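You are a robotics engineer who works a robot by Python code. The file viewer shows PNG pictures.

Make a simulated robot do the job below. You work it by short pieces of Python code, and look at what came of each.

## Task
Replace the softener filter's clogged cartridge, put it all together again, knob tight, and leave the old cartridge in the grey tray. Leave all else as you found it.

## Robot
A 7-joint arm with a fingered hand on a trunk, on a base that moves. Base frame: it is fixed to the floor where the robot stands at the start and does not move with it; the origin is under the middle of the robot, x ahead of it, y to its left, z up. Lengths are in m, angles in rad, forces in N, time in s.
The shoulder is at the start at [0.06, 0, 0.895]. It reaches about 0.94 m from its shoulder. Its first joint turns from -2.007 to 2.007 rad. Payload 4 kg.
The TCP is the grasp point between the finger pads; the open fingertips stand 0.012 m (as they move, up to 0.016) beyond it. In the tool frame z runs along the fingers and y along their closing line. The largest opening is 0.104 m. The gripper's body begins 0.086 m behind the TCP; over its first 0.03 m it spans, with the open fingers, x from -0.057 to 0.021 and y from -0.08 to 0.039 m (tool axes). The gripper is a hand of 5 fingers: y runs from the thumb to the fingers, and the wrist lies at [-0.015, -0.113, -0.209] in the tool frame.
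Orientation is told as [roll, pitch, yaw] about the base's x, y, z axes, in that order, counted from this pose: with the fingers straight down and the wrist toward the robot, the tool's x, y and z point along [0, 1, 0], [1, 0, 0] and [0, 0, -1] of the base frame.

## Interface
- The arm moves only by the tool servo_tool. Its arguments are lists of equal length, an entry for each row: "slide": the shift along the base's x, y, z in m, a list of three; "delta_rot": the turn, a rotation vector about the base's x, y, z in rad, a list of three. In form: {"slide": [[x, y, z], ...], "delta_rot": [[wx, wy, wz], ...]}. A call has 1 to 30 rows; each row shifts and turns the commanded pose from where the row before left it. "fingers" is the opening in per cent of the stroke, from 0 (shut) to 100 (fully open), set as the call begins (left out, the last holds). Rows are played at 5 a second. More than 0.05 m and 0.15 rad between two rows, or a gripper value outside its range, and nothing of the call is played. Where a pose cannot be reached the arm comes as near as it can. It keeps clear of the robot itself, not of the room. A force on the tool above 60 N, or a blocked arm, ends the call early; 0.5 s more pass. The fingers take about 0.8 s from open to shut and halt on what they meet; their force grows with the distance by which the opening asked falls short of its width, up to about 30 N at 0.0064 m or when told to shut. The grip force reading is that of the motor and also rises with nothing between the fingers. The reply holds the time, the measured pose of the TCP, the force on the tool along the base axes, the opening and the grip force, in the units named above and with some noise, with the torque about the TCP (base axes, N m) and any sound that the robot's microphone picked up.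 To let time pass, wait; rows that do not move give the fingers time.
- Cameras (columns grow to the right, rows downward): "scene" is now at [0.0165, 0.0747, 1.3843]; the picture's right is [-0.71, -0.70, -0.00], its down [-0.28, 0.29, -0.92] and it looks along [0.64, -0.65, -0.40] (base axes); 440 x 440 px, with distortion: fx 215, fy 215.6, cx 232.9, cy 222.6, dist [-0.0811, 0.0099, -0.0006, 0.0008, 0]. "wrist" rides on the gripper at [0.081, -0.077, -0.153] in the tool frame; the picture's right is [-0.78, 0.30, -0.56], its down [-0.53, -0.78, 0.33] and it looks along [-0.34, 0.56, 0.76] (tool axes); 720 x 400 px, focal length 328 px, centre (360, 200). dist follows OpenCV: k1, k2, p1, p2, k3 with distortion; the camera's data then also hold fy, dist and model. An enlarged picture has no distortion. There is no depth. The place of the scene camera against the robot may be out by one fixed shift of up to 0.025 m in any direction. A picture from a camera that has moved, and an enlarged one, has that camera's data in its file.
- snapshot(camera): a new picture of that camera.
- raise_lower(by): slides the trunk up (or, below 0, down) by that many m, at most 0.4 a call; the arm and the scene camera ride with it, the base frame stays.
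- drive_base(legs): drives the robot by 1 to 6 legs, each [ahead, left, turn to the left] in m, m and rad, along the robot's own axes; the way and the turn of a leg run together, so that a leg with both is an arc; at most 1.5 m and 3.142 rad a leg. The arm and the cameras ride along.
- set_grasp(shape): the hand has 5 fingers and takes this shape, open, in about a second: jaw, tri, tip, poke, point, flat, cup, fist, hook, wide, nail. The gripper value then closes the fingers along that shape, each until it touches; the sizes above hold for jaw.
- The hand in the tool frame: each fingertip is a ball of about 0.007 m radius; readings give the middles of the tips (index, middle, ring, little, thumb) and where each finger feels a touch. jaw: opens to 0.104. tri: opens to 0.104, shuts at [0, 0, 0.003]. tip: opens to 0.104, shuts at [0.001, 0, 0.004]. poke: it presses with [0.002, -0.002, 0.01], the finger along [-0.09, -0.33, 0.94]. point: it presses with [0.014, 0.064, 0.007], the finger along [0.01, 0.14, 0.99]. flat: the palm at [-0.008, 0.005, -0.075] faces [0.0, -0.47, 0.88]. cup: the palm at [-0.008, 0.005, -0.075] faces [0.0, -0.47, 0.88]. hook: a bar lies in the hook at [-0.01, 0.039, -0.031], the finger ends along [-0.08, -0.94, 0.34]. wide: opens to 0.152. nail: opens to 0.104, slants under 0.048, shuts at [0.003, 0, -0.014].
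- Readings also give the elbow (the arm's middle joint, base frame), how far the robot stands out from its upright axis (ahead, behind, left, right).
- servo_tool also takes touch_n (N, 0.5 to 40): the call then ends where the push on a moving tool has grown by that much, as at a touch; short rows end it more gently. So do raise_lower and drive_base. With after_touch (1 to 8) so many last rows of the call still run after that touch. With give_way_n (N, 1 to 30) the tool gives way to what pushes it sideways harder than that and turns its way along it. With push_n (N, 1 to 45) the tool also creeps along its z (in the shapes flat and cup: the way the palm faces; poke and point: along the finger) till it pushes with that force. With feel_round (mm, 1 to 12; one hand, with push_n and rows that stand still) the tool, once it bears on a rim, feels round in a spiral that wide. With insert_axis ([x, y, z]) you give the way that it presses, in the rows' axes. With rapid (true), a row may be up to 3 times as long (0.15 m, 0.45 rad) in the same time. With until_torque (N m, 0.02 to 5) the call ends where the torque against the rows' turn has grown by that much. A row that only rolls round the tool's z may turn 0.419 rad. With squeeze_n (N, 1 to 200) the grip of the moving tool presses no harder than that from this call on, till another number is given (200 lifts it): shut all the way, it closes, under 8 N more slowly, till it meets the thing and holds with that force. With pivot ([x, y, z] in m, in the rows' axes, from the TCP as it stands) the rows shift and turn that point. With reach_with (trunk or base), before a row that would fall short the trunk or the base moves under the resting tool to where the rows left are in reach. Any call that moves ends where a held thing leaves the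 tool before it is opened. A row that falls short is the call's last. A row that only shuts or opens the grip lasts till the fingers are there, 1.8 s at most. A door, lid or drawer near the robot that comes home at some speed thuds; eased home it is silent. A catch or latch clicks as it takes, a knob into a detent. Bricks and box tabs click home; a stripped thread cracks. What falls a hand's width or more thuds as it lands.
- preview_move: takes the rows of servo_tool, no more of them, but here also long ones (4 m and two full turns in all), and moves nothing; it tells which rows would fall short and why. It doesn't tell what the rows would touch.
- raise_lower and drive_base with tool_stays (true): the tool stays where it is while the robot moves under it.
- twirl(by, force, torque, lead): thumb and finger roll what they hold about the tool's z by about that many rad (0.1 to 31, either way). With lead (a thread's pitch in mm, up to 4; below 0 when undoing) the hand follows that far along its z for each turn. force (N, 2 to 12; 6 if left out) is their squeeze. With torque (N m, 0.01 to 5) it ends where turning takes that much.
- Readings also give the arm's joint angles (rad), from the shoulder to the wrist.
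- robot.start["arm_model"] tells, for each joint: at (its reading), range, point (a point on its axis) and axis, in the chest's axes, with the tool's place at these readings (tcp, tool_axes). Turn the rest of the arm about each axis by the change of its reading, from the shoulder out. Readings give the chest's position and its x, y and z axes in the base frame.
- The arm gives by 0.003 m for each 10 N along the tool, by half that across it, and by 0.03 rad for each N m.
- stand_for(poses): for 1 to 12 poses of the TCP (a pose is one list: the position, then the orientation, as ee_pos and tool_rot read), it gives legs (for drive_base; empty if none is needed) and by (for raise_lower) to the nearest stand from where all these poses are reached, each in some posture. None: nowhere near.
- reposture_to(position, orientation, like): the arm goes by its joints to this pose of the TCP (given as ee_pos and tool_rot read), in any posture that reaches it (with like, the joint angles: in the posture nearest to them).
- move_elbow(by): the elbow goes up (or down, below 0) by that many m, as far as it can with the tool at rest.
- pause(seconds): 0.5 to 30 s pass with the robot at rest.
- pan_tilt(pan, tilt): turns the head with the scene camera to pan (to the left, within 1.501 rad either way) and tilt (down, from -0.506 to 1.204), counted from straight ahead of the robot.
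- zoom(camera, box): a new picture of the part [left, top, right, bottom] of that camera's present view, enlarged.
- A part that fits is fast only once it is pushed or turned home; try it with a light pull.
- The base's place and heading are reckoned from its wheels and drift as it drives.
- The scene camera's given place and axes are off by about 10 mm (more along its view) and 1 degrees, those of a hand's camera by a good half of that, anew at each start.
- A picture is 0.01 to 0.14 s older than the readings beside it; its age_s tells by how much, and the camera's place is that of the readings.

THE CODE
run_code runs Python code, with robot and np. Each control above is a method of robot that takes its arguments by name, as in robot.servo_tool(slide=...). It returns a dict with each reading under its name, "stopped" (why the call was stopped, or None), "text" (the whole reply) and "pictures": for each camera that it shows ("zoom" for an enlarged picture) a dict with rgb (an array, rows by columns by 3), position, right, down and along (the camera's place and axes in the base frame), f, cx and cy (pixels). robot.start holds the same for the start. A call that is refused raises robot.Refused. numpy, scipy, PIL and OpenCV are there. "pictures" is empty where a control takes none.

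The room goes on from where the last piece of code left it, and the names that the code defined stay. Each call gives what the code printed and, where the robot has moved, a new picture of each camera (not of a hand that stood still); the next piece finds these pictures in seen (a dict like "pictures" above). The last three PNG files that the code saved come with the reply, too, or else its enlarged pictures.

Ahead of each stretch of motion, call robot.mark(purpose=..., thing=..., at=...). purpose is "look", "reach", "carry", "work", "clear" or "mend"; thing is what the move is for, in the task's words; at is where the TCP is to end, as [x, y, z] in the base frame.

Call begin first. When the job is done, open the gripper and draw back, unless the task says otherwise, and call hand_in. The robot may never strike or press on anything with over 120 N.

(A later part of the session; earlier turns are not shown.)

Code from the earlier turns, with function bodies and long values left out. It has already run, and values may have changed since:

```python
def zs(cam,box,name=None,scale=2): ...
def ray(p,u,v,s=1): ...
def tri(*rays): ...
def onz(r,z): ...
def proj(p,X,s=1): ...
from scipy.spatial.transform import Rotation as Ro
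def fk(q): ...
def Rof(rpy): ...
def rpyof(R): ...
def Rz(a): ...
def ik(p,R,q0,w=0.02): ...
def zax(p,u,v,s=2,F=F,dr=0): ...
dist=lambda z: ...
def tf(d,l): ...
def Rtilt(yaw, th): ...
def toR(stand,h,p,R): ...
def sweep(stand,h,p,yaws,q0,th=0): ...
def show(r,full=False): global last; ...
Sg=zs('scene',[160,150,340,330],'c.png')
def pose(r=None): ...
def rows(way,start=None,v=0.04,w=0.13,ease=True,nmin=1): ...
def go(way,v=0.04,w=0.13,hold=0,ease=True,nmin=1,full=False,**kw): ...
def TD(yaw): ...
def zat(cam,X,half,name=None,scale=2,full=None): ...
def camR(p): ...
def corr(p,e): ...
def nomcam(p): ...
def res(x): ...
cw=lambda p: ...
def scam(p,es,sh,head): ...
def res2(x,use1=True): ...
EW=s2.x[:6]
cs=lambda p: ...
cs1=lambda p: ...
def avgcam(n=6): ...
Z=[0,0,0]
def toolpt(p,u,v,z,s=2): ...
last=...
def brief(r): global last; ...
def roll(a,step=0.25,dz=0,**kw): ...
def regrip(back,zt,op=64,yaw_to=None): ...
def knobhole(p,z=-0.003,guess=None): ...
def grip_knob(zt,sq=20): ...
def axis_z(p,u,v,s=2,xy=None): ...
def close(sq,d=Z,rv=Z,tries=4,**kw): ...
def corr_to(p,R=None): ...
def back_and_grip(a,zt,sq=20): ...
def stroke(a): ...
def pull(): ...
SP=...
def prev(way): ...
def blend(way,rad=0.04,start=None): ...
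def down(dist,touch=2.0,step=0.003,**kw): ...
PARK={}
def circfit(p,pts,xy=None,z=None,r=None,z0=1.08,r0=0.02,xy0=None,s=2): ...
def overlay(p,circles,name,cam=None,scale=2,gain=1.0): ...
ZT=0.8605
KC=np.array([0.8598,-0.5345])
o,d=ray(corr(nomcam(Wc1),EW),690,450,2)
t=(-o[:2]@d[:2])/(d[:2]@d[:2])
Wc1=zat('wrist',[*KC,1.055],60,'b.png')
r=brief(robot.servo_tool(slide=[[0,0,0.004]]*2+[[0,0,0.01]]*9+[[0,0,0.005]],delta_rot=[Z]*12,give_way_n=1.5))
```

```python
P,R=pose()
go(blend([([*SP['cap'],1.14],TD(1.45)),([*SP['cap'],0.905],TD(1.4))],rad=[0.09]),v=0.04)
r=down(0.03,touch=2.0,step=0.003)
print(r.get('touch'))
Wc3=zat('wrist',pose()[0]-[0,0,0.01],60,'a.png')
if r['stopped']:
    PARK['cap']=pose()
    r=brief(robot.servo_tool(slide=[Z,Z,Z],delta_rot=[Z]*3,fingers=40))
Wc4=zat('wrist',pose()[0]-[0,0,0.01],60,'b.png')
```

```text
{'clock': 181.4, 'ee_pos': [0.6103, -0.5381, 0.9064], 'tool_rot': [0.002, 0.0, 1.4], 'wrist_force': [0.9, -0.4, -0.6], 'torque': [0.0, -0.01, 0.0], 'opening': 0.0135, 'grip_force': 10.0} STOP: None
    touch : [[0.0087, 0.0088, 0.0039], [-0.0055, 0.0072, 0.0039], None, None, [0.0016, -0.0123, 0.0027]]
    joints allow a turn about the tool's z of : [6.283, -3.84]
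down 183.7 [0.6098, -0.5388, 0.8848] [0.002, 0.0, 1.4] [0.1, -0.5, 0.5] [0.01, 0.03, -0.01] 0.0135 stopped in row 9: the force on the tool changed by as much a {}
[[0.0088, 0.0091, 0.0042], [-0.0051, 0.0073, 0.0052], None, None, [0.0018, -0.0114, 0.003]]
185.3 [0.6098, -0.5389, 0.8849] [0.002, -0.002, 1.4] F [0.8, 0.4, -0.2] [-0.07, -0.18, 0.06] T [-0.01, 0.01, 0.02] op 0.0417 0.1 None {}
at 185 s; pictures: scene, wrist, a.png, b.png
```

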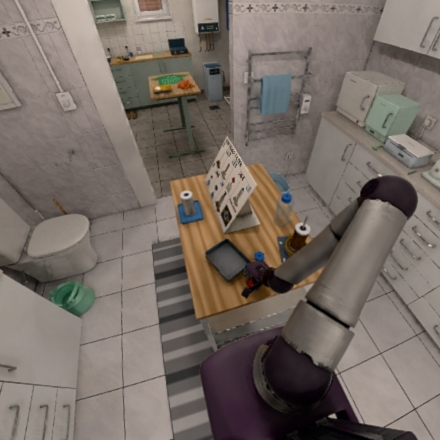

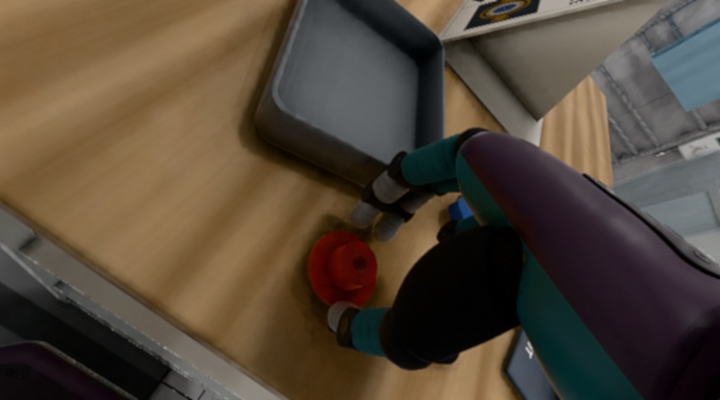

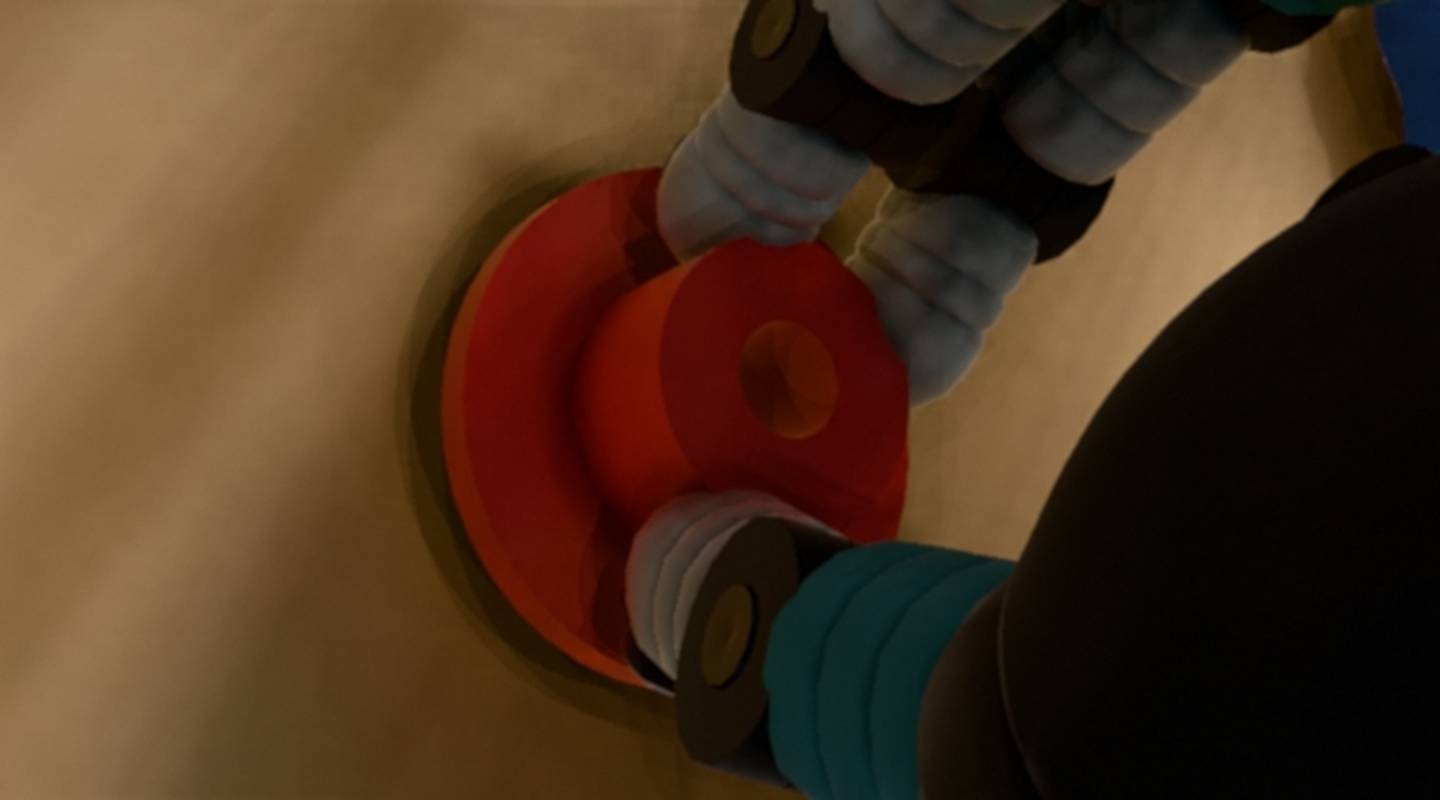

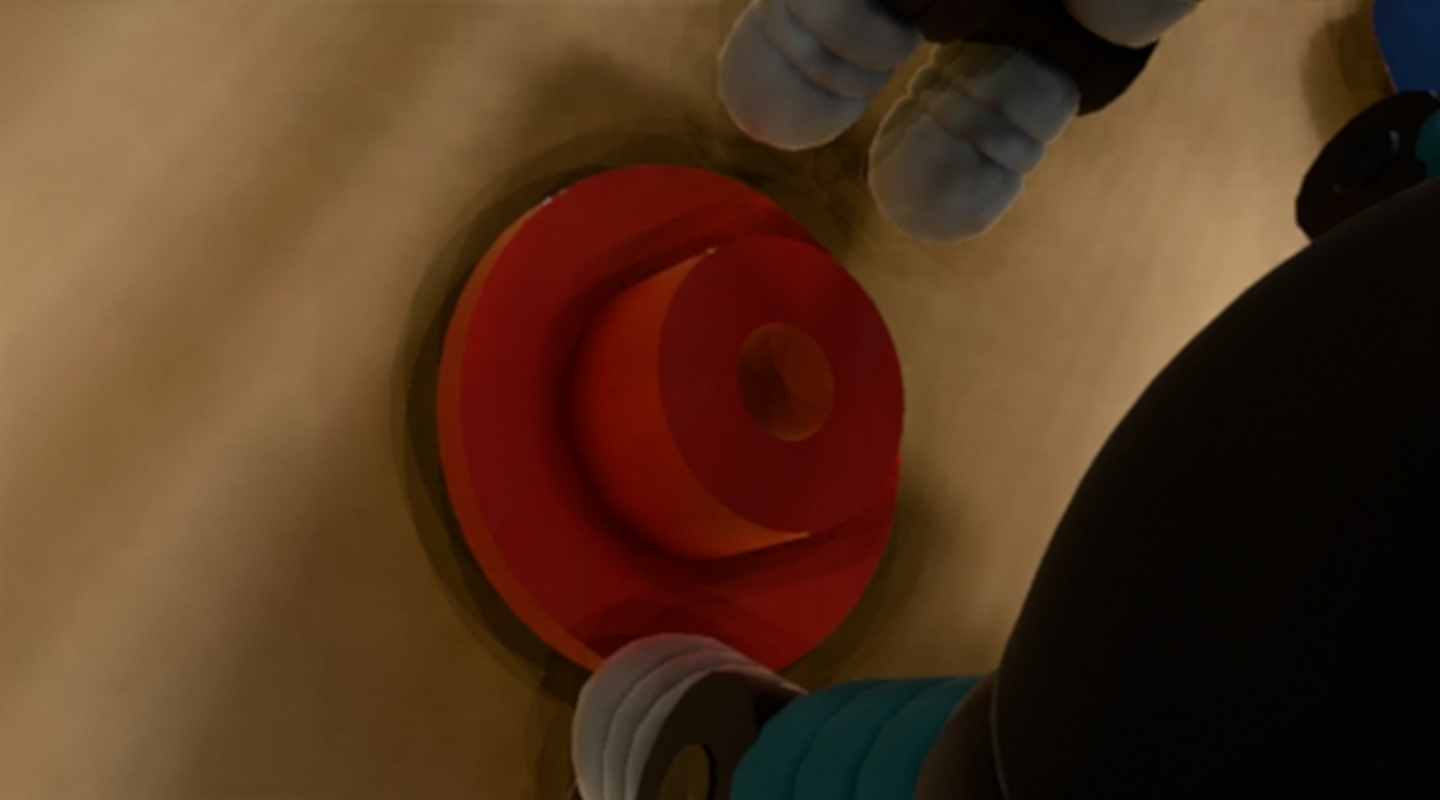

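```python
o,d=ray(cs(Sg),468,177,2);cf=np.array([0.6696,-0.2535,ZT]);cb=np.array([0.848,-0.3177,ZT]);e1=(cb-cf)/np.linalg.norm(cb-cf);nn=np.array([-e1[1],e1[0],0])
ctop=o+d*((cf-o)@nn)/(d@nn);print('card top',ctop)
NEW=onz(ray(cs(Sg),133,220,2),ZT+0.003+0.13);print('new top',NEW)
def handsph(w):
    S=[]
    for x in (0.009,-0.009): S+=[(x,w/2+0.007,0.004,0.009),(x,w/2+0.017,-0.018,0.011),(x,max(0.048,w/2+0.02),-0.04,0.012),(x,0.042,-0.062,0.012),(x,0.033,-0.085,0.012)]
    S+=[(0,-w/2-0.007,0.003,0.01),(0,-w/2-0.018,-0.02,0.012),(0.003,-max(0.036,w/2+0.008),-0.06,0.022),(-0.025,-0.003,-0.06,0.01),(-0.037,-0.005,-0.065,0.01),(-0.03,0.028,-0.055,0.012),(-0.045,0.022,-0.06,0.012)]
    S+=[(0.003,0.01,-0.1,0.022),(-0.035,0.01,-0.1,0.022),(0.0,-0.025,-0.12,0.024),(-0.033,-0.025,-0.12,0.024),(-0.015,-0.06,-0.15,0.04),(-0.015,-0.085,-0.178,0.045),(-0.015,-0.113,-0.209,0.05),(0.086,-0.086,-0.165,0.03)]
    return np.array(S)
OBS={'rod':(KC,ZT,1.099,0.005),'base':(KC,ZT,0.913,0.085),'old':(KC,ZT,1.029,0.03),'bowl':(np.array([0.9437,-0.369]),ZT,1.031,0.042),'new':(NEW[:2],ZT,NEW[2],0.03),
 'knob':(SP['knob'],ZT,ZT+0.026,0.024),'cap':(SP['cap'],ZT,ZT+0.026,0.023)}
def dcyl(p,o):
    c,z0,z1,r=o;dr=max(np.linalg.norm(p[:2]-c)-r,0) if (p[2]>z1) else np.linalg.norm(p[:2]-c)-r
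    return np.hypot(dr,p[2]-z1) if p[2]>z1 else dr
def dcard(p):
    e2=ctop-cf;L=np.linalg.norm(e2);e2=e2/L;q=p-cf
    a=np.clip(q@nn,0,0.43);b=np.clip(q@e2,0,L);return np.linalg.norm(q-a*nn-b*e2)
def clearance(way,w,held=None,skip=(),start=None):
    P,R=start if start is not None else pose();sl,dr=rows(way,start=(P,R),v=0.008,w=0.04,ease=False)
    S=handsph(w)
    if held is not None: S=np.r_[S,held]
    best={}
    for i,(a,b) in enumerate(zip(sl,dr)):
        P=P+a;R=Ro.from_rotvec(b).as_matrix()@R
        for j,s_ in enumerate(S):
            p=P+R@s_[:3]
            ds={n:dcyl(p,o)-s_[3] for n,o in OBS.items() if n not in skip};ds['card']=dcard(p)-s_[3];ds['table']=p[2]-ZT-s_[3]
            for n,v in ds.items():
                if v<best.get(n,(9,))[0]: best[n]=(round(float(v),3),j,round(i/len(sl),2))
    print(best)
TH=0.8;RC=Rtilt(0.4,TH);zt_=RC[:,2]
G=np.array([*KC,1.006])-zt_*0.0037
P,R=pose()
wayO=blend([([P[0],P[1],1.0],None),([0.76,-0.60,1.16],Rtilt(0.6,0.6)),(G-zt_*0.10+[0,0,0.05],RC),(G-zt_*0.06,RC)],rad=[0.06,0.06,0.03])
clearance(wayO+[(G,RC)],0.085)
TR=np.array([0.588,-0.385])
prev([([P[0],P[1],1.0],None),([0.76,-0.60,1.16],Rtilt(0.6,0.6)),(G-zt_*0.06,RC),(G,RC),(G+[0,0,0.23],RC),([*TR,1.2],RC),([*TR,0.97],RC),([*TR,1.1],RC),([NEW[0],NEW[1],1.1],RC),([NEW[0],NEW[1],0.97],RC),([NEW[0],NEW[1],1.25],RC)])
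```

```text
card top [ 0.81   -0.304   1.1209]
new top [ 0.6026 -0.0358  0.9935]
{'rod': (0.035, 10, 0.99), 'base': (0.077, 5, 0.99), 'old': (0.01, 10, 0.99), 'bowl': (0.095, 0, 0.99), 'new': (0.398, 2, 0.0), 'knob': (0.055, 6, 0.0), 'cap': (0.018, 10, 0.0), 'card': (0.214, 7, 0.03), 'table': (0.019, 5, 0.0)}
every row is in reach
at 185 s; pictures: scene, wrist
```

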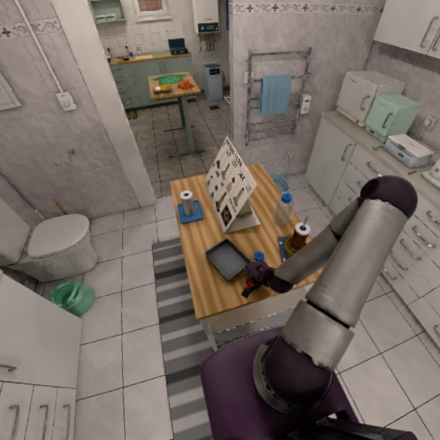

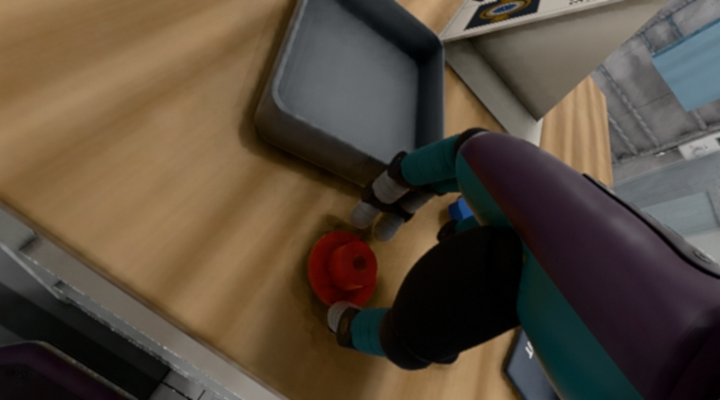

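```python
robot.mark(purpose='reach',thing='old clogged cartridge',at=G.tolist())
go(wayO,fingers=58)
go([(G,RC)],v=0.015,fingers=82,hold=1)
print(last['joint angles'],last['elbow'],G)
Wo0=zat('wrist',[*KC,1.03],90,'b.png')
So0=zs('scene',[268,200,342,274],'a.png')
```

```text
{'clock': 190.4, 'ee_pos': [0.8787, -0.5754, 1.0514], 'tool_rot': [0.798, 0.003, 0.402], 'wrist_force': [0.3, 0.3, 0.4], 'torque': [0.02, -0.01, -0.02], 'opening': 0.0581, 'grip_force': 0.1} STOP: None
    joints allow a turn about the tool's z of : [0.349, -3.316]
{'clock': 192.9, 'ee_pos': [0.8591, -0.536, 1.007], 'tool_rot': [0.797, 0.002, 0.4], 'wrist_force': [0.0, 0.6, -0.2], 'torque': [0.0, -0.02, 0.0], 'opening': 0.0863, 'grip_force': 0.0} STOP: None
    joints allow a turn about the tool's z of : [6.109, -3.316]
[1.88, 1.525, 1.208, 1.916, 1.127, -0.253, -1.7] [0.7095, -1.0384, 1.2616] [ 0.8608 -0.5369  1.0086]
at 193 s; pictures: scene, wrist, b.png, a.png
```

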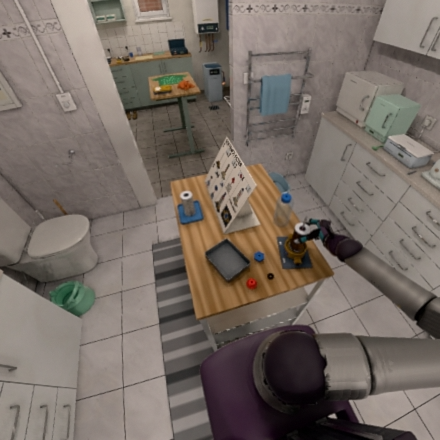

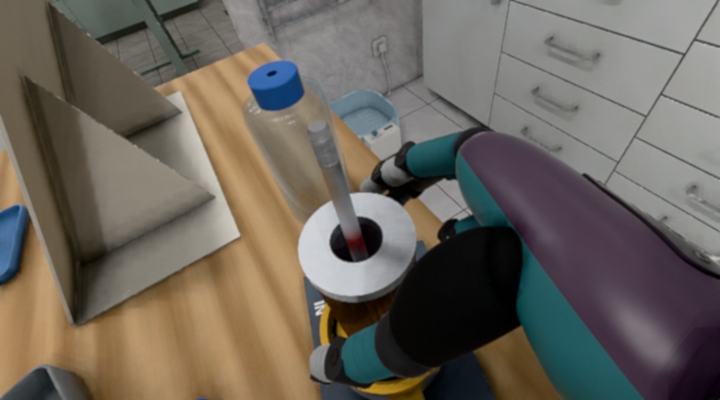

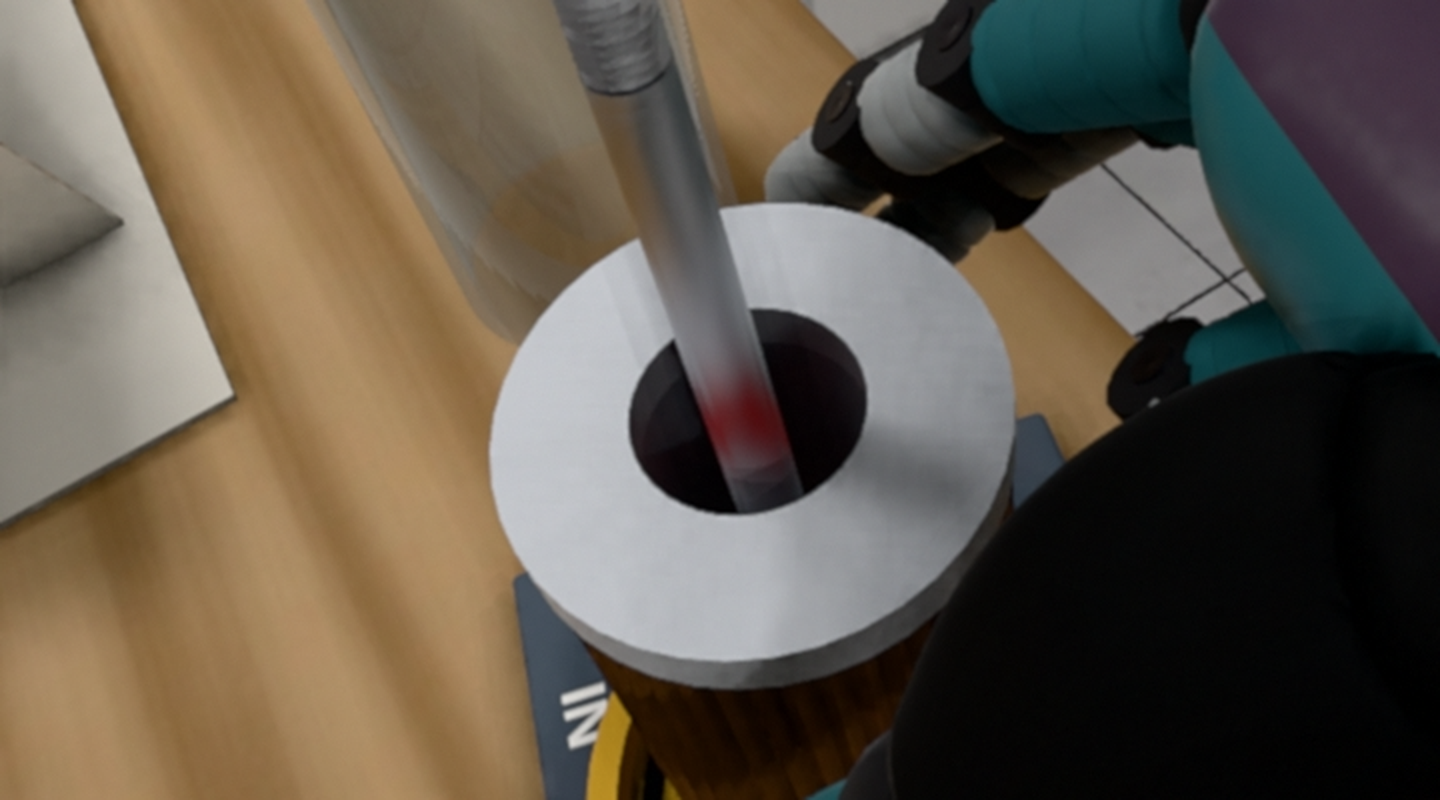

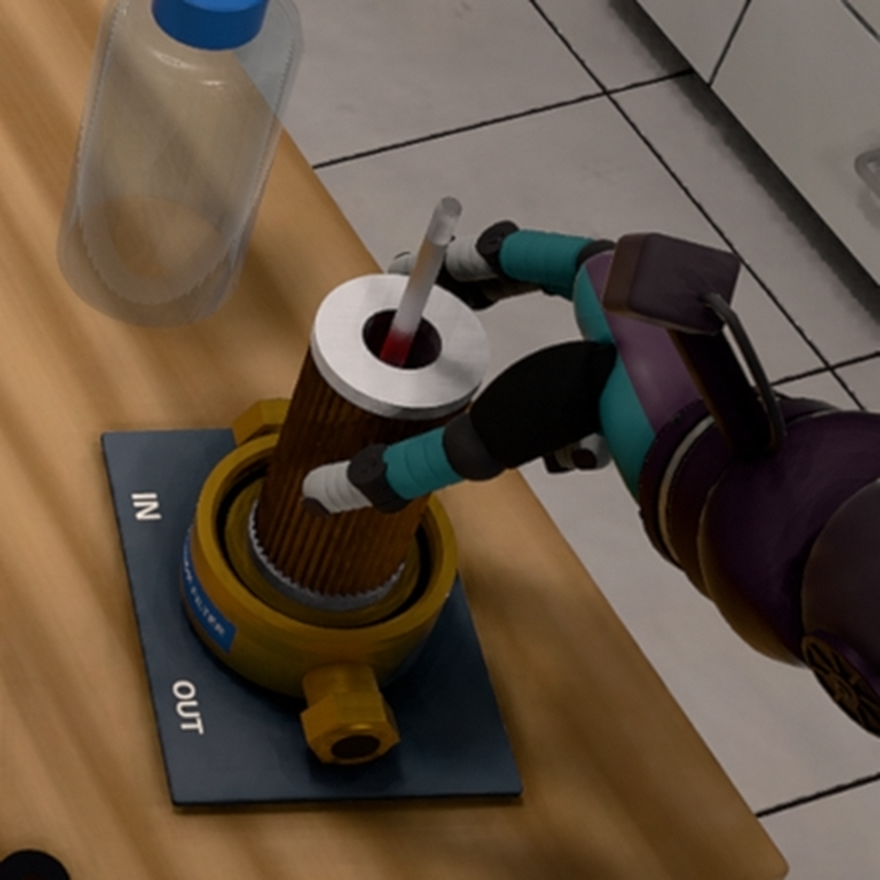

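```python
c=cw(Wo0)
pts=[(490,450),(520,345),(600,260),(780,202),(900,230),(985,310),(1014,410),(985,520),(890,612),(740,660),(620,635),(520,555)]
fo=circfit(c,pts,z=1.029,r0=0.029);print(fo, circfit(c,pts,r=0.0295,z0=1.029))
print('bore',circfit(c,[(629,420),(660,355),(770,309),(840,335),(867,400),(825,480),(735,514),(660,490)],z=1.029,r0=0.012))
P,R=pose();gc=P+R[:,2]*0.0037;print(gc,last['fingertips'])
d=np.r_[fo[0]-gc[:2],0];print(d)
close(15,d*0.8)
Wo1=zat('wrist',[*KC,1.03],90,'b.png')
```

```text
(array([ 0.8621, -0.536 ]), 1.029, np.float64(0.0299), np.float64(0.0004)) (array([ 0.8614, -0.537 ]), np.float64(1.0308), 0.0295, np.float64(0.0004))
bore (array([ 0.862 , -0.5361]), 1.029, np.float64(0.0136), np.float64(0.00028))
[ 0.8581 -0.5336  1.0044] [[0.0095, 0.0489, 0.0044], [-0.0078, 0.0495, 0.0035], [-0.0245, -0.0072, -0.0558], [-0.0374, -0.0075, -0.062], [0.0, -0.0512, 0.0026]]
[ 0.004  -0.0024  0.    ]
195.3 [0.8624, -0.5397, 1.0065] [0.797, 0.001, 0.4] F [0.1, -0.1, -0.2] [0.12, 0.16, 0.04] T [0.04, -0.02, -0.01] op 0.0496 14.7 None {}
   touch [[0.008, 0.0247, 0.003], [-0.0078, 0.0254, 0.0051], None, None, [0.0006, -0.0321, 0.0024]] tips [[0.0086, 0.0284, 0.0043], [-0.0102, 0.0284, 0.0029], [0.0004, -0.0373, 0.0036]]
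at 195 s; pictures: scene, wrist, b.png
```

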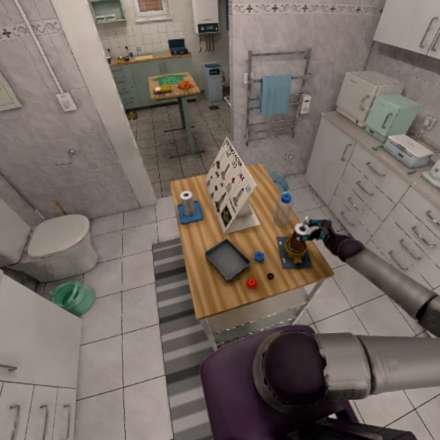

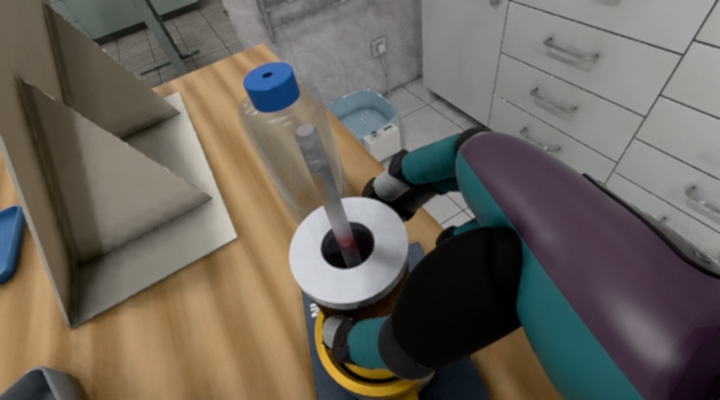

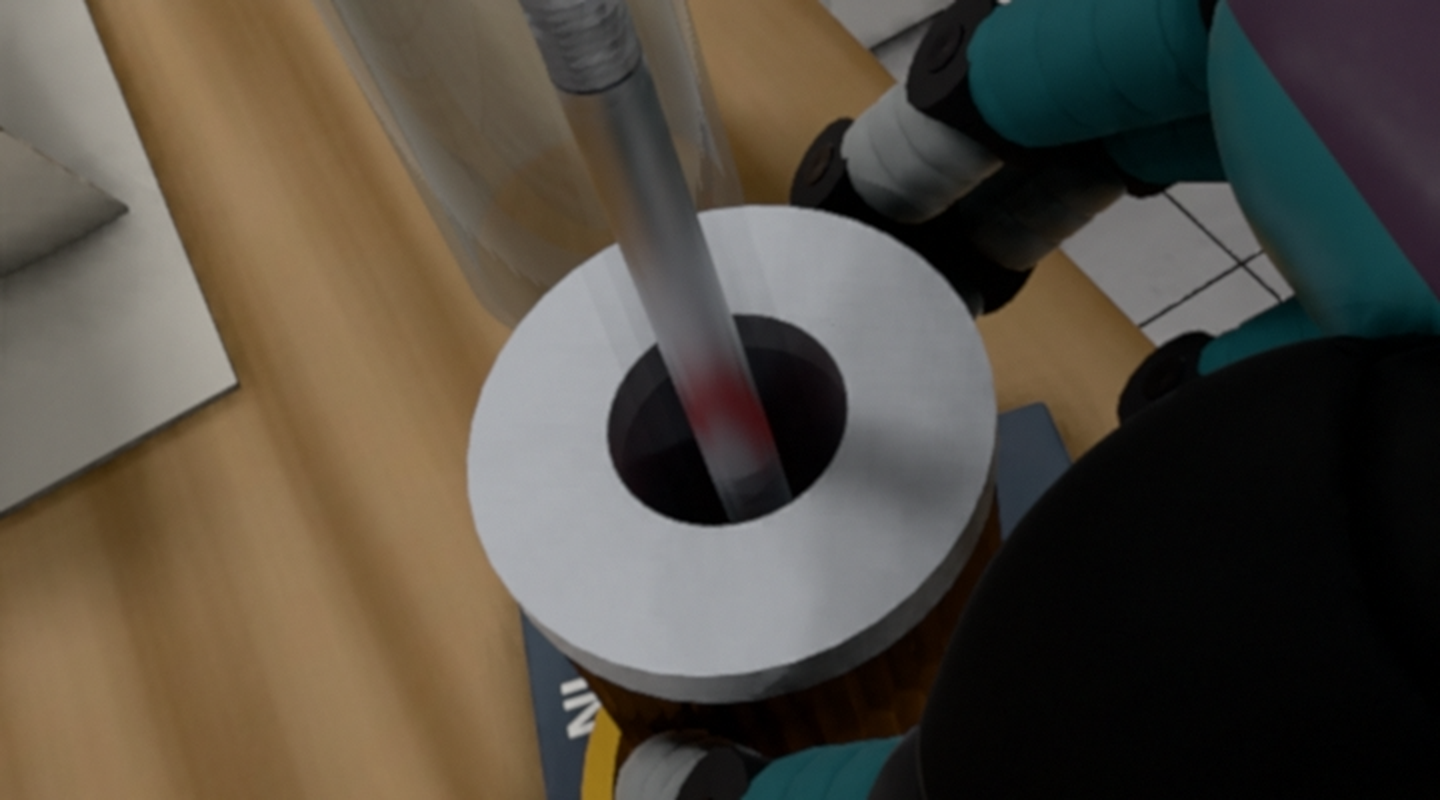

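```python
robot.mark(purpose='carry',thing='old cartridge to the grey tray',at=[*TR,0.972])
OLD0=pose()
r=brief(robot.servo_tool(slide=[[0,0,0.004]]*5,delta_rot=[Z]*5,touch_n=10))
if not r['stopped']:
    P,R=pose()
    go([(P+[0,0,0.11],None)],v=0.025)
Wo2=zat('wrist',pose()[0],120,'b.png')
So2=zs('scene',[262,190,346,274],'a.png')
```

```text
197.4 [0.8621, -0.5382, 1.0273] [0.797, 0.002, 0.4] F [0.2, 0.4, -2.1] None T [0.02, -0.01, -0.03] op 0.0491 15.8 None {}
{'clock': 200.0, 'ee_pos': [0.8623, -0.5386, 1.1362], 'tool_rot': [0.797, 0.002, 0.4], 'wrist_force': [0.4, 0.5, -1.3], 'torque': [0.03, -0.01, -0.01], 'opening': 0.0491, 'grip_force': 15.2} STOP: None
    touch : [[0.0075, 0.0256, 0.0025], [-0.0076, 0.0249, 0.0043], None, None, [0.0005, -0.0324, 0.0031]]
    joints allow a turn about the tool's z of : [5.934, -0.175]
at 200 s; pictures: scene, wrist, b.png, a.png
```

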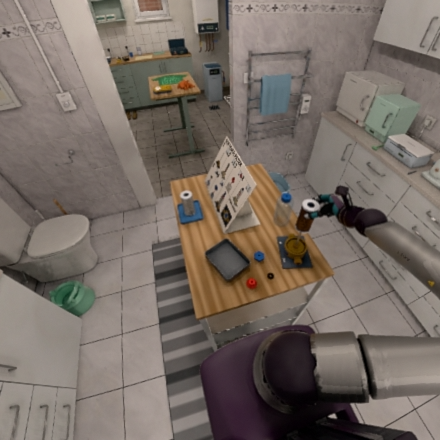

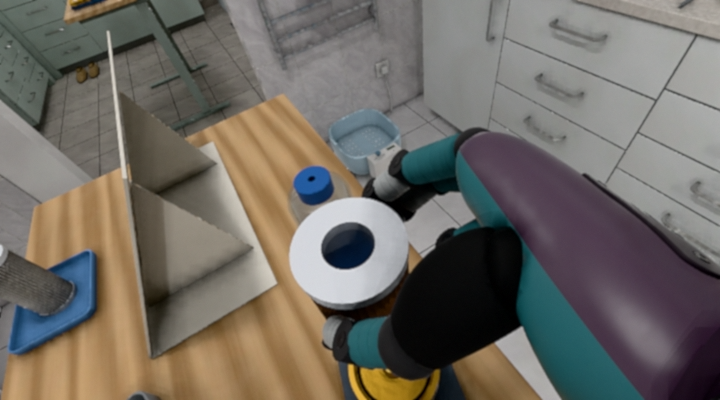

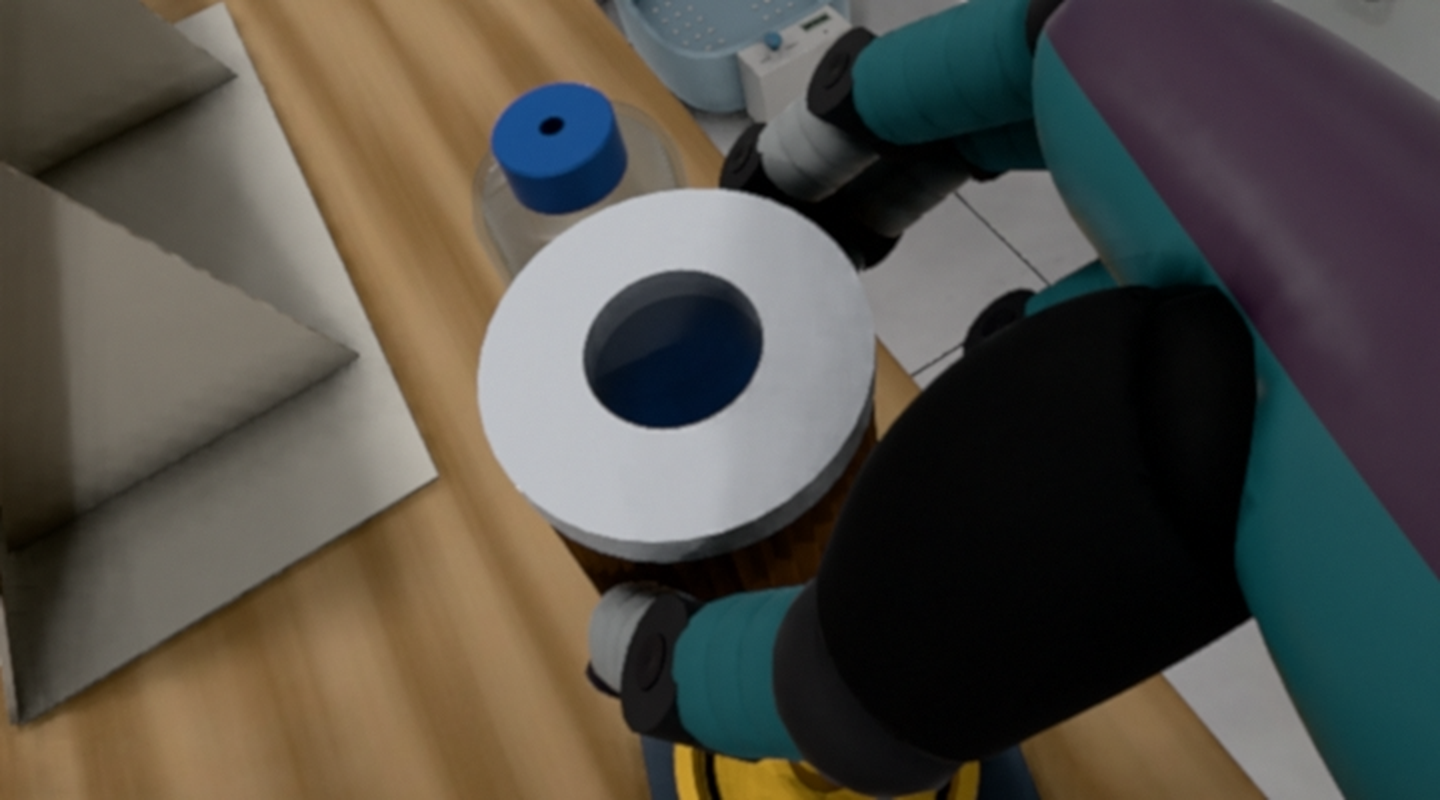

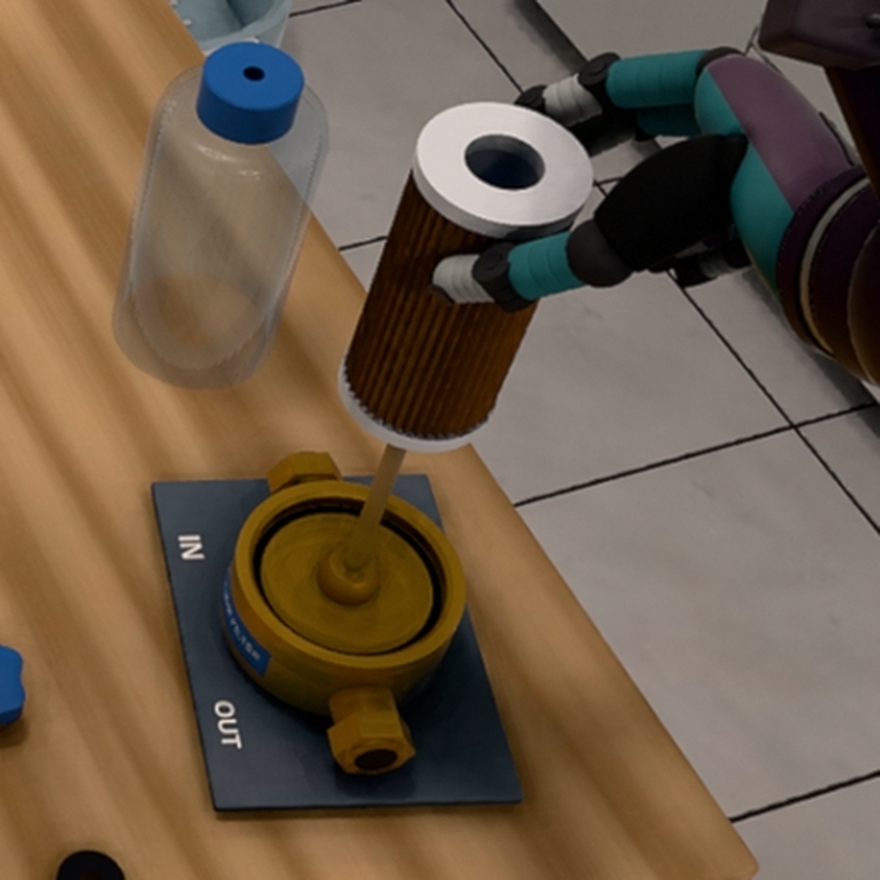

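```python
OLDUP=pose()
P,R=pose()
OBS.pop('old')
held=np.array([np.r_[RC.T@np.array([0,0,-h]),0.03] for h in (0.0,0.04,0.078)])
wayT=blend([([P[0],P[1],1.26],None),([*TR,1.22],RC),([*TR,0.99],RC)],rad=[0.025,0.08])
clearance(wayT[4:],0.06,held,start=wayT[3])
go(wayT,v=0.035)
print(last['joint angles'],last['elbow'])
Wo3=zat('wrist',pose()[0],120,'b.png')
So3=zat('scene',[*TR,0.92],42,'a.png')
```

```text
{'rod': (0.049, 27, 0.0), 'base': (0.165, 16, 0.98), 'bowl': (0.177, 27, 0.0), 'new': (0.288, 0, 0.98), 'knob': (0.095, 27, 0.98), 'cap': (0.104, 27, 0.98), 'card': (0.131, 27, 0.98), 'table': (0.021, 27, 0.98)}
{'clock': 206.9, 'ee_pos': [0.588, -0.3846, 0.9907], 'tool_rot': [0.797, 0.002, 0.4], 'wrist_force': [0.8, -0.4, -1.1], 'torque': [0.02, 0.01, 0.01], 'opening': 0.0484, 'grip_force': 15.1} STOP: None
    touch : [[0.007, 0.0251, 0.0029], [-0.0084, 0.0257, 0.0052], None, None, [-0.0002, -0.0321, 0.0041]]
    joints allow a turn about the tool's z of : [0.349, -1.222]
[1.262, 1.866, 1.223, 2.267, 0.169, -1.175, -0.737] [0.7694, -0.8361, 1.1425]
at 207 s; pictures: scene, wrist, b.png, a.png
```

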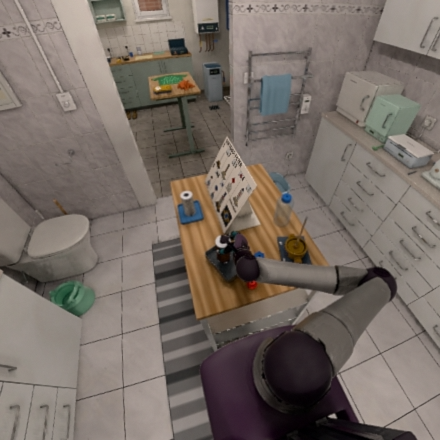

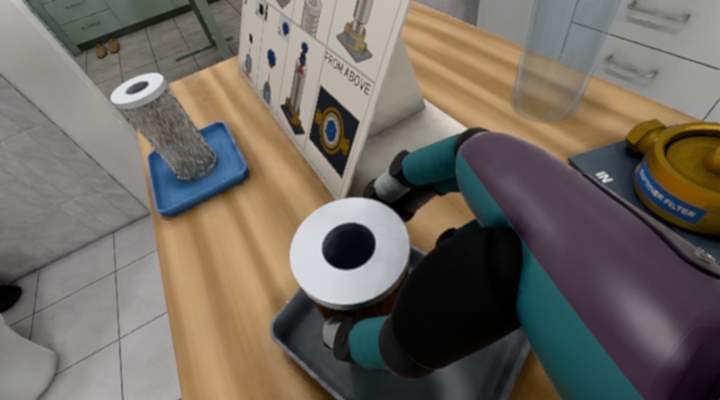

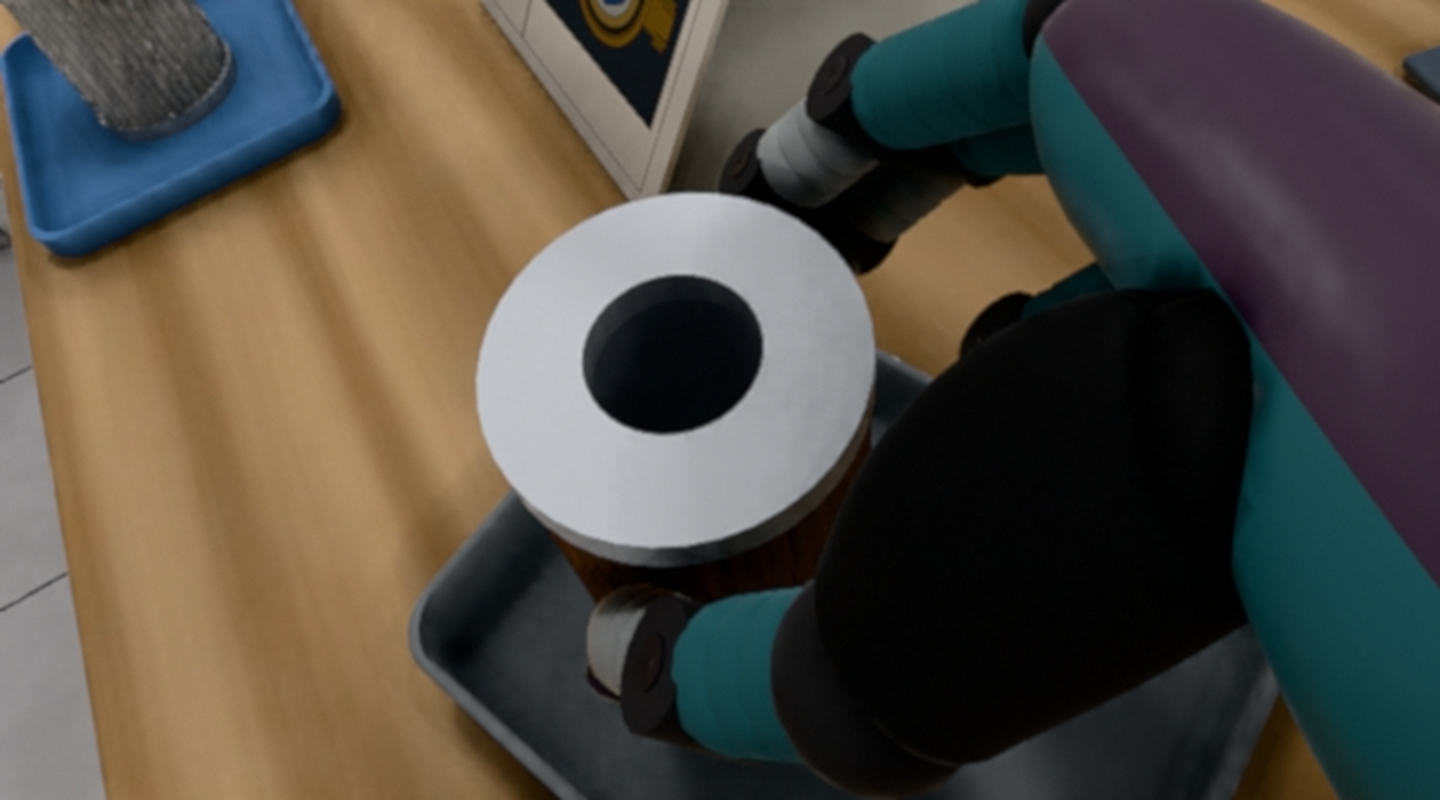

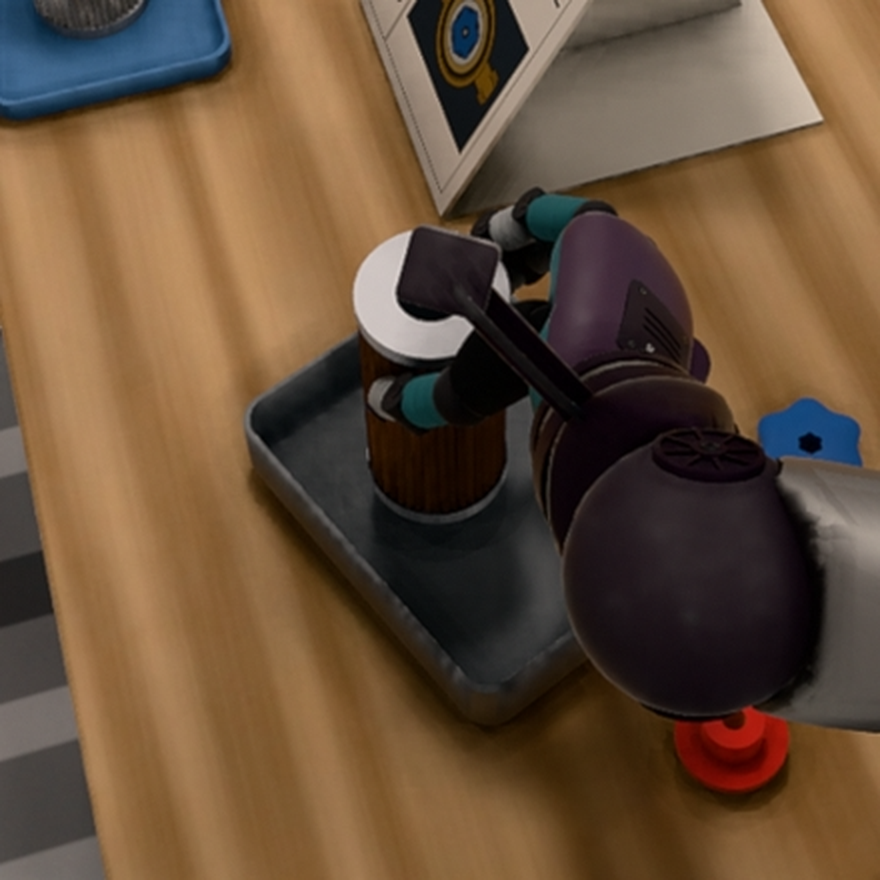

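```python
r=down(0.036,touch=2.5,step=0.004)
if r['stopped']:
    TRAYP=pose()
    r=brief(robot.servo_tool(slide=[Z,Z,Z],delta_rot=[Z]*3,fingers=82))
Wo4=zat('wrist',pose()[0],120,'b.png')
Wn0=zat('wrist',[NEW[0],NEW[1],0.93],70,'a.png')
Sn0=zat('scene',[NEW[0],NEW[1],0.93],37,'c.png')
```

```text
down 209.1 [0.5874, -0.3845, 0.9666] [0.797, 0.002, 0.4] [0.8, -0.5, 0.1] [-0.01, -0.02, -0.01] 0.048 stopped in row 9: the force on the tool changed by as much a {}
211.0 [0.5878, -0.3855, 0.9653] [0.797, 0.002, 0.4] F [0.4, -0.4, 0.1] [0.12, 0.04, -0.28] T [-0.04, 0.03, 0.01] op 0.087 0.1 None {}
at 211 s; pictures: scene, wrist, b.png, a.png, c.png
```

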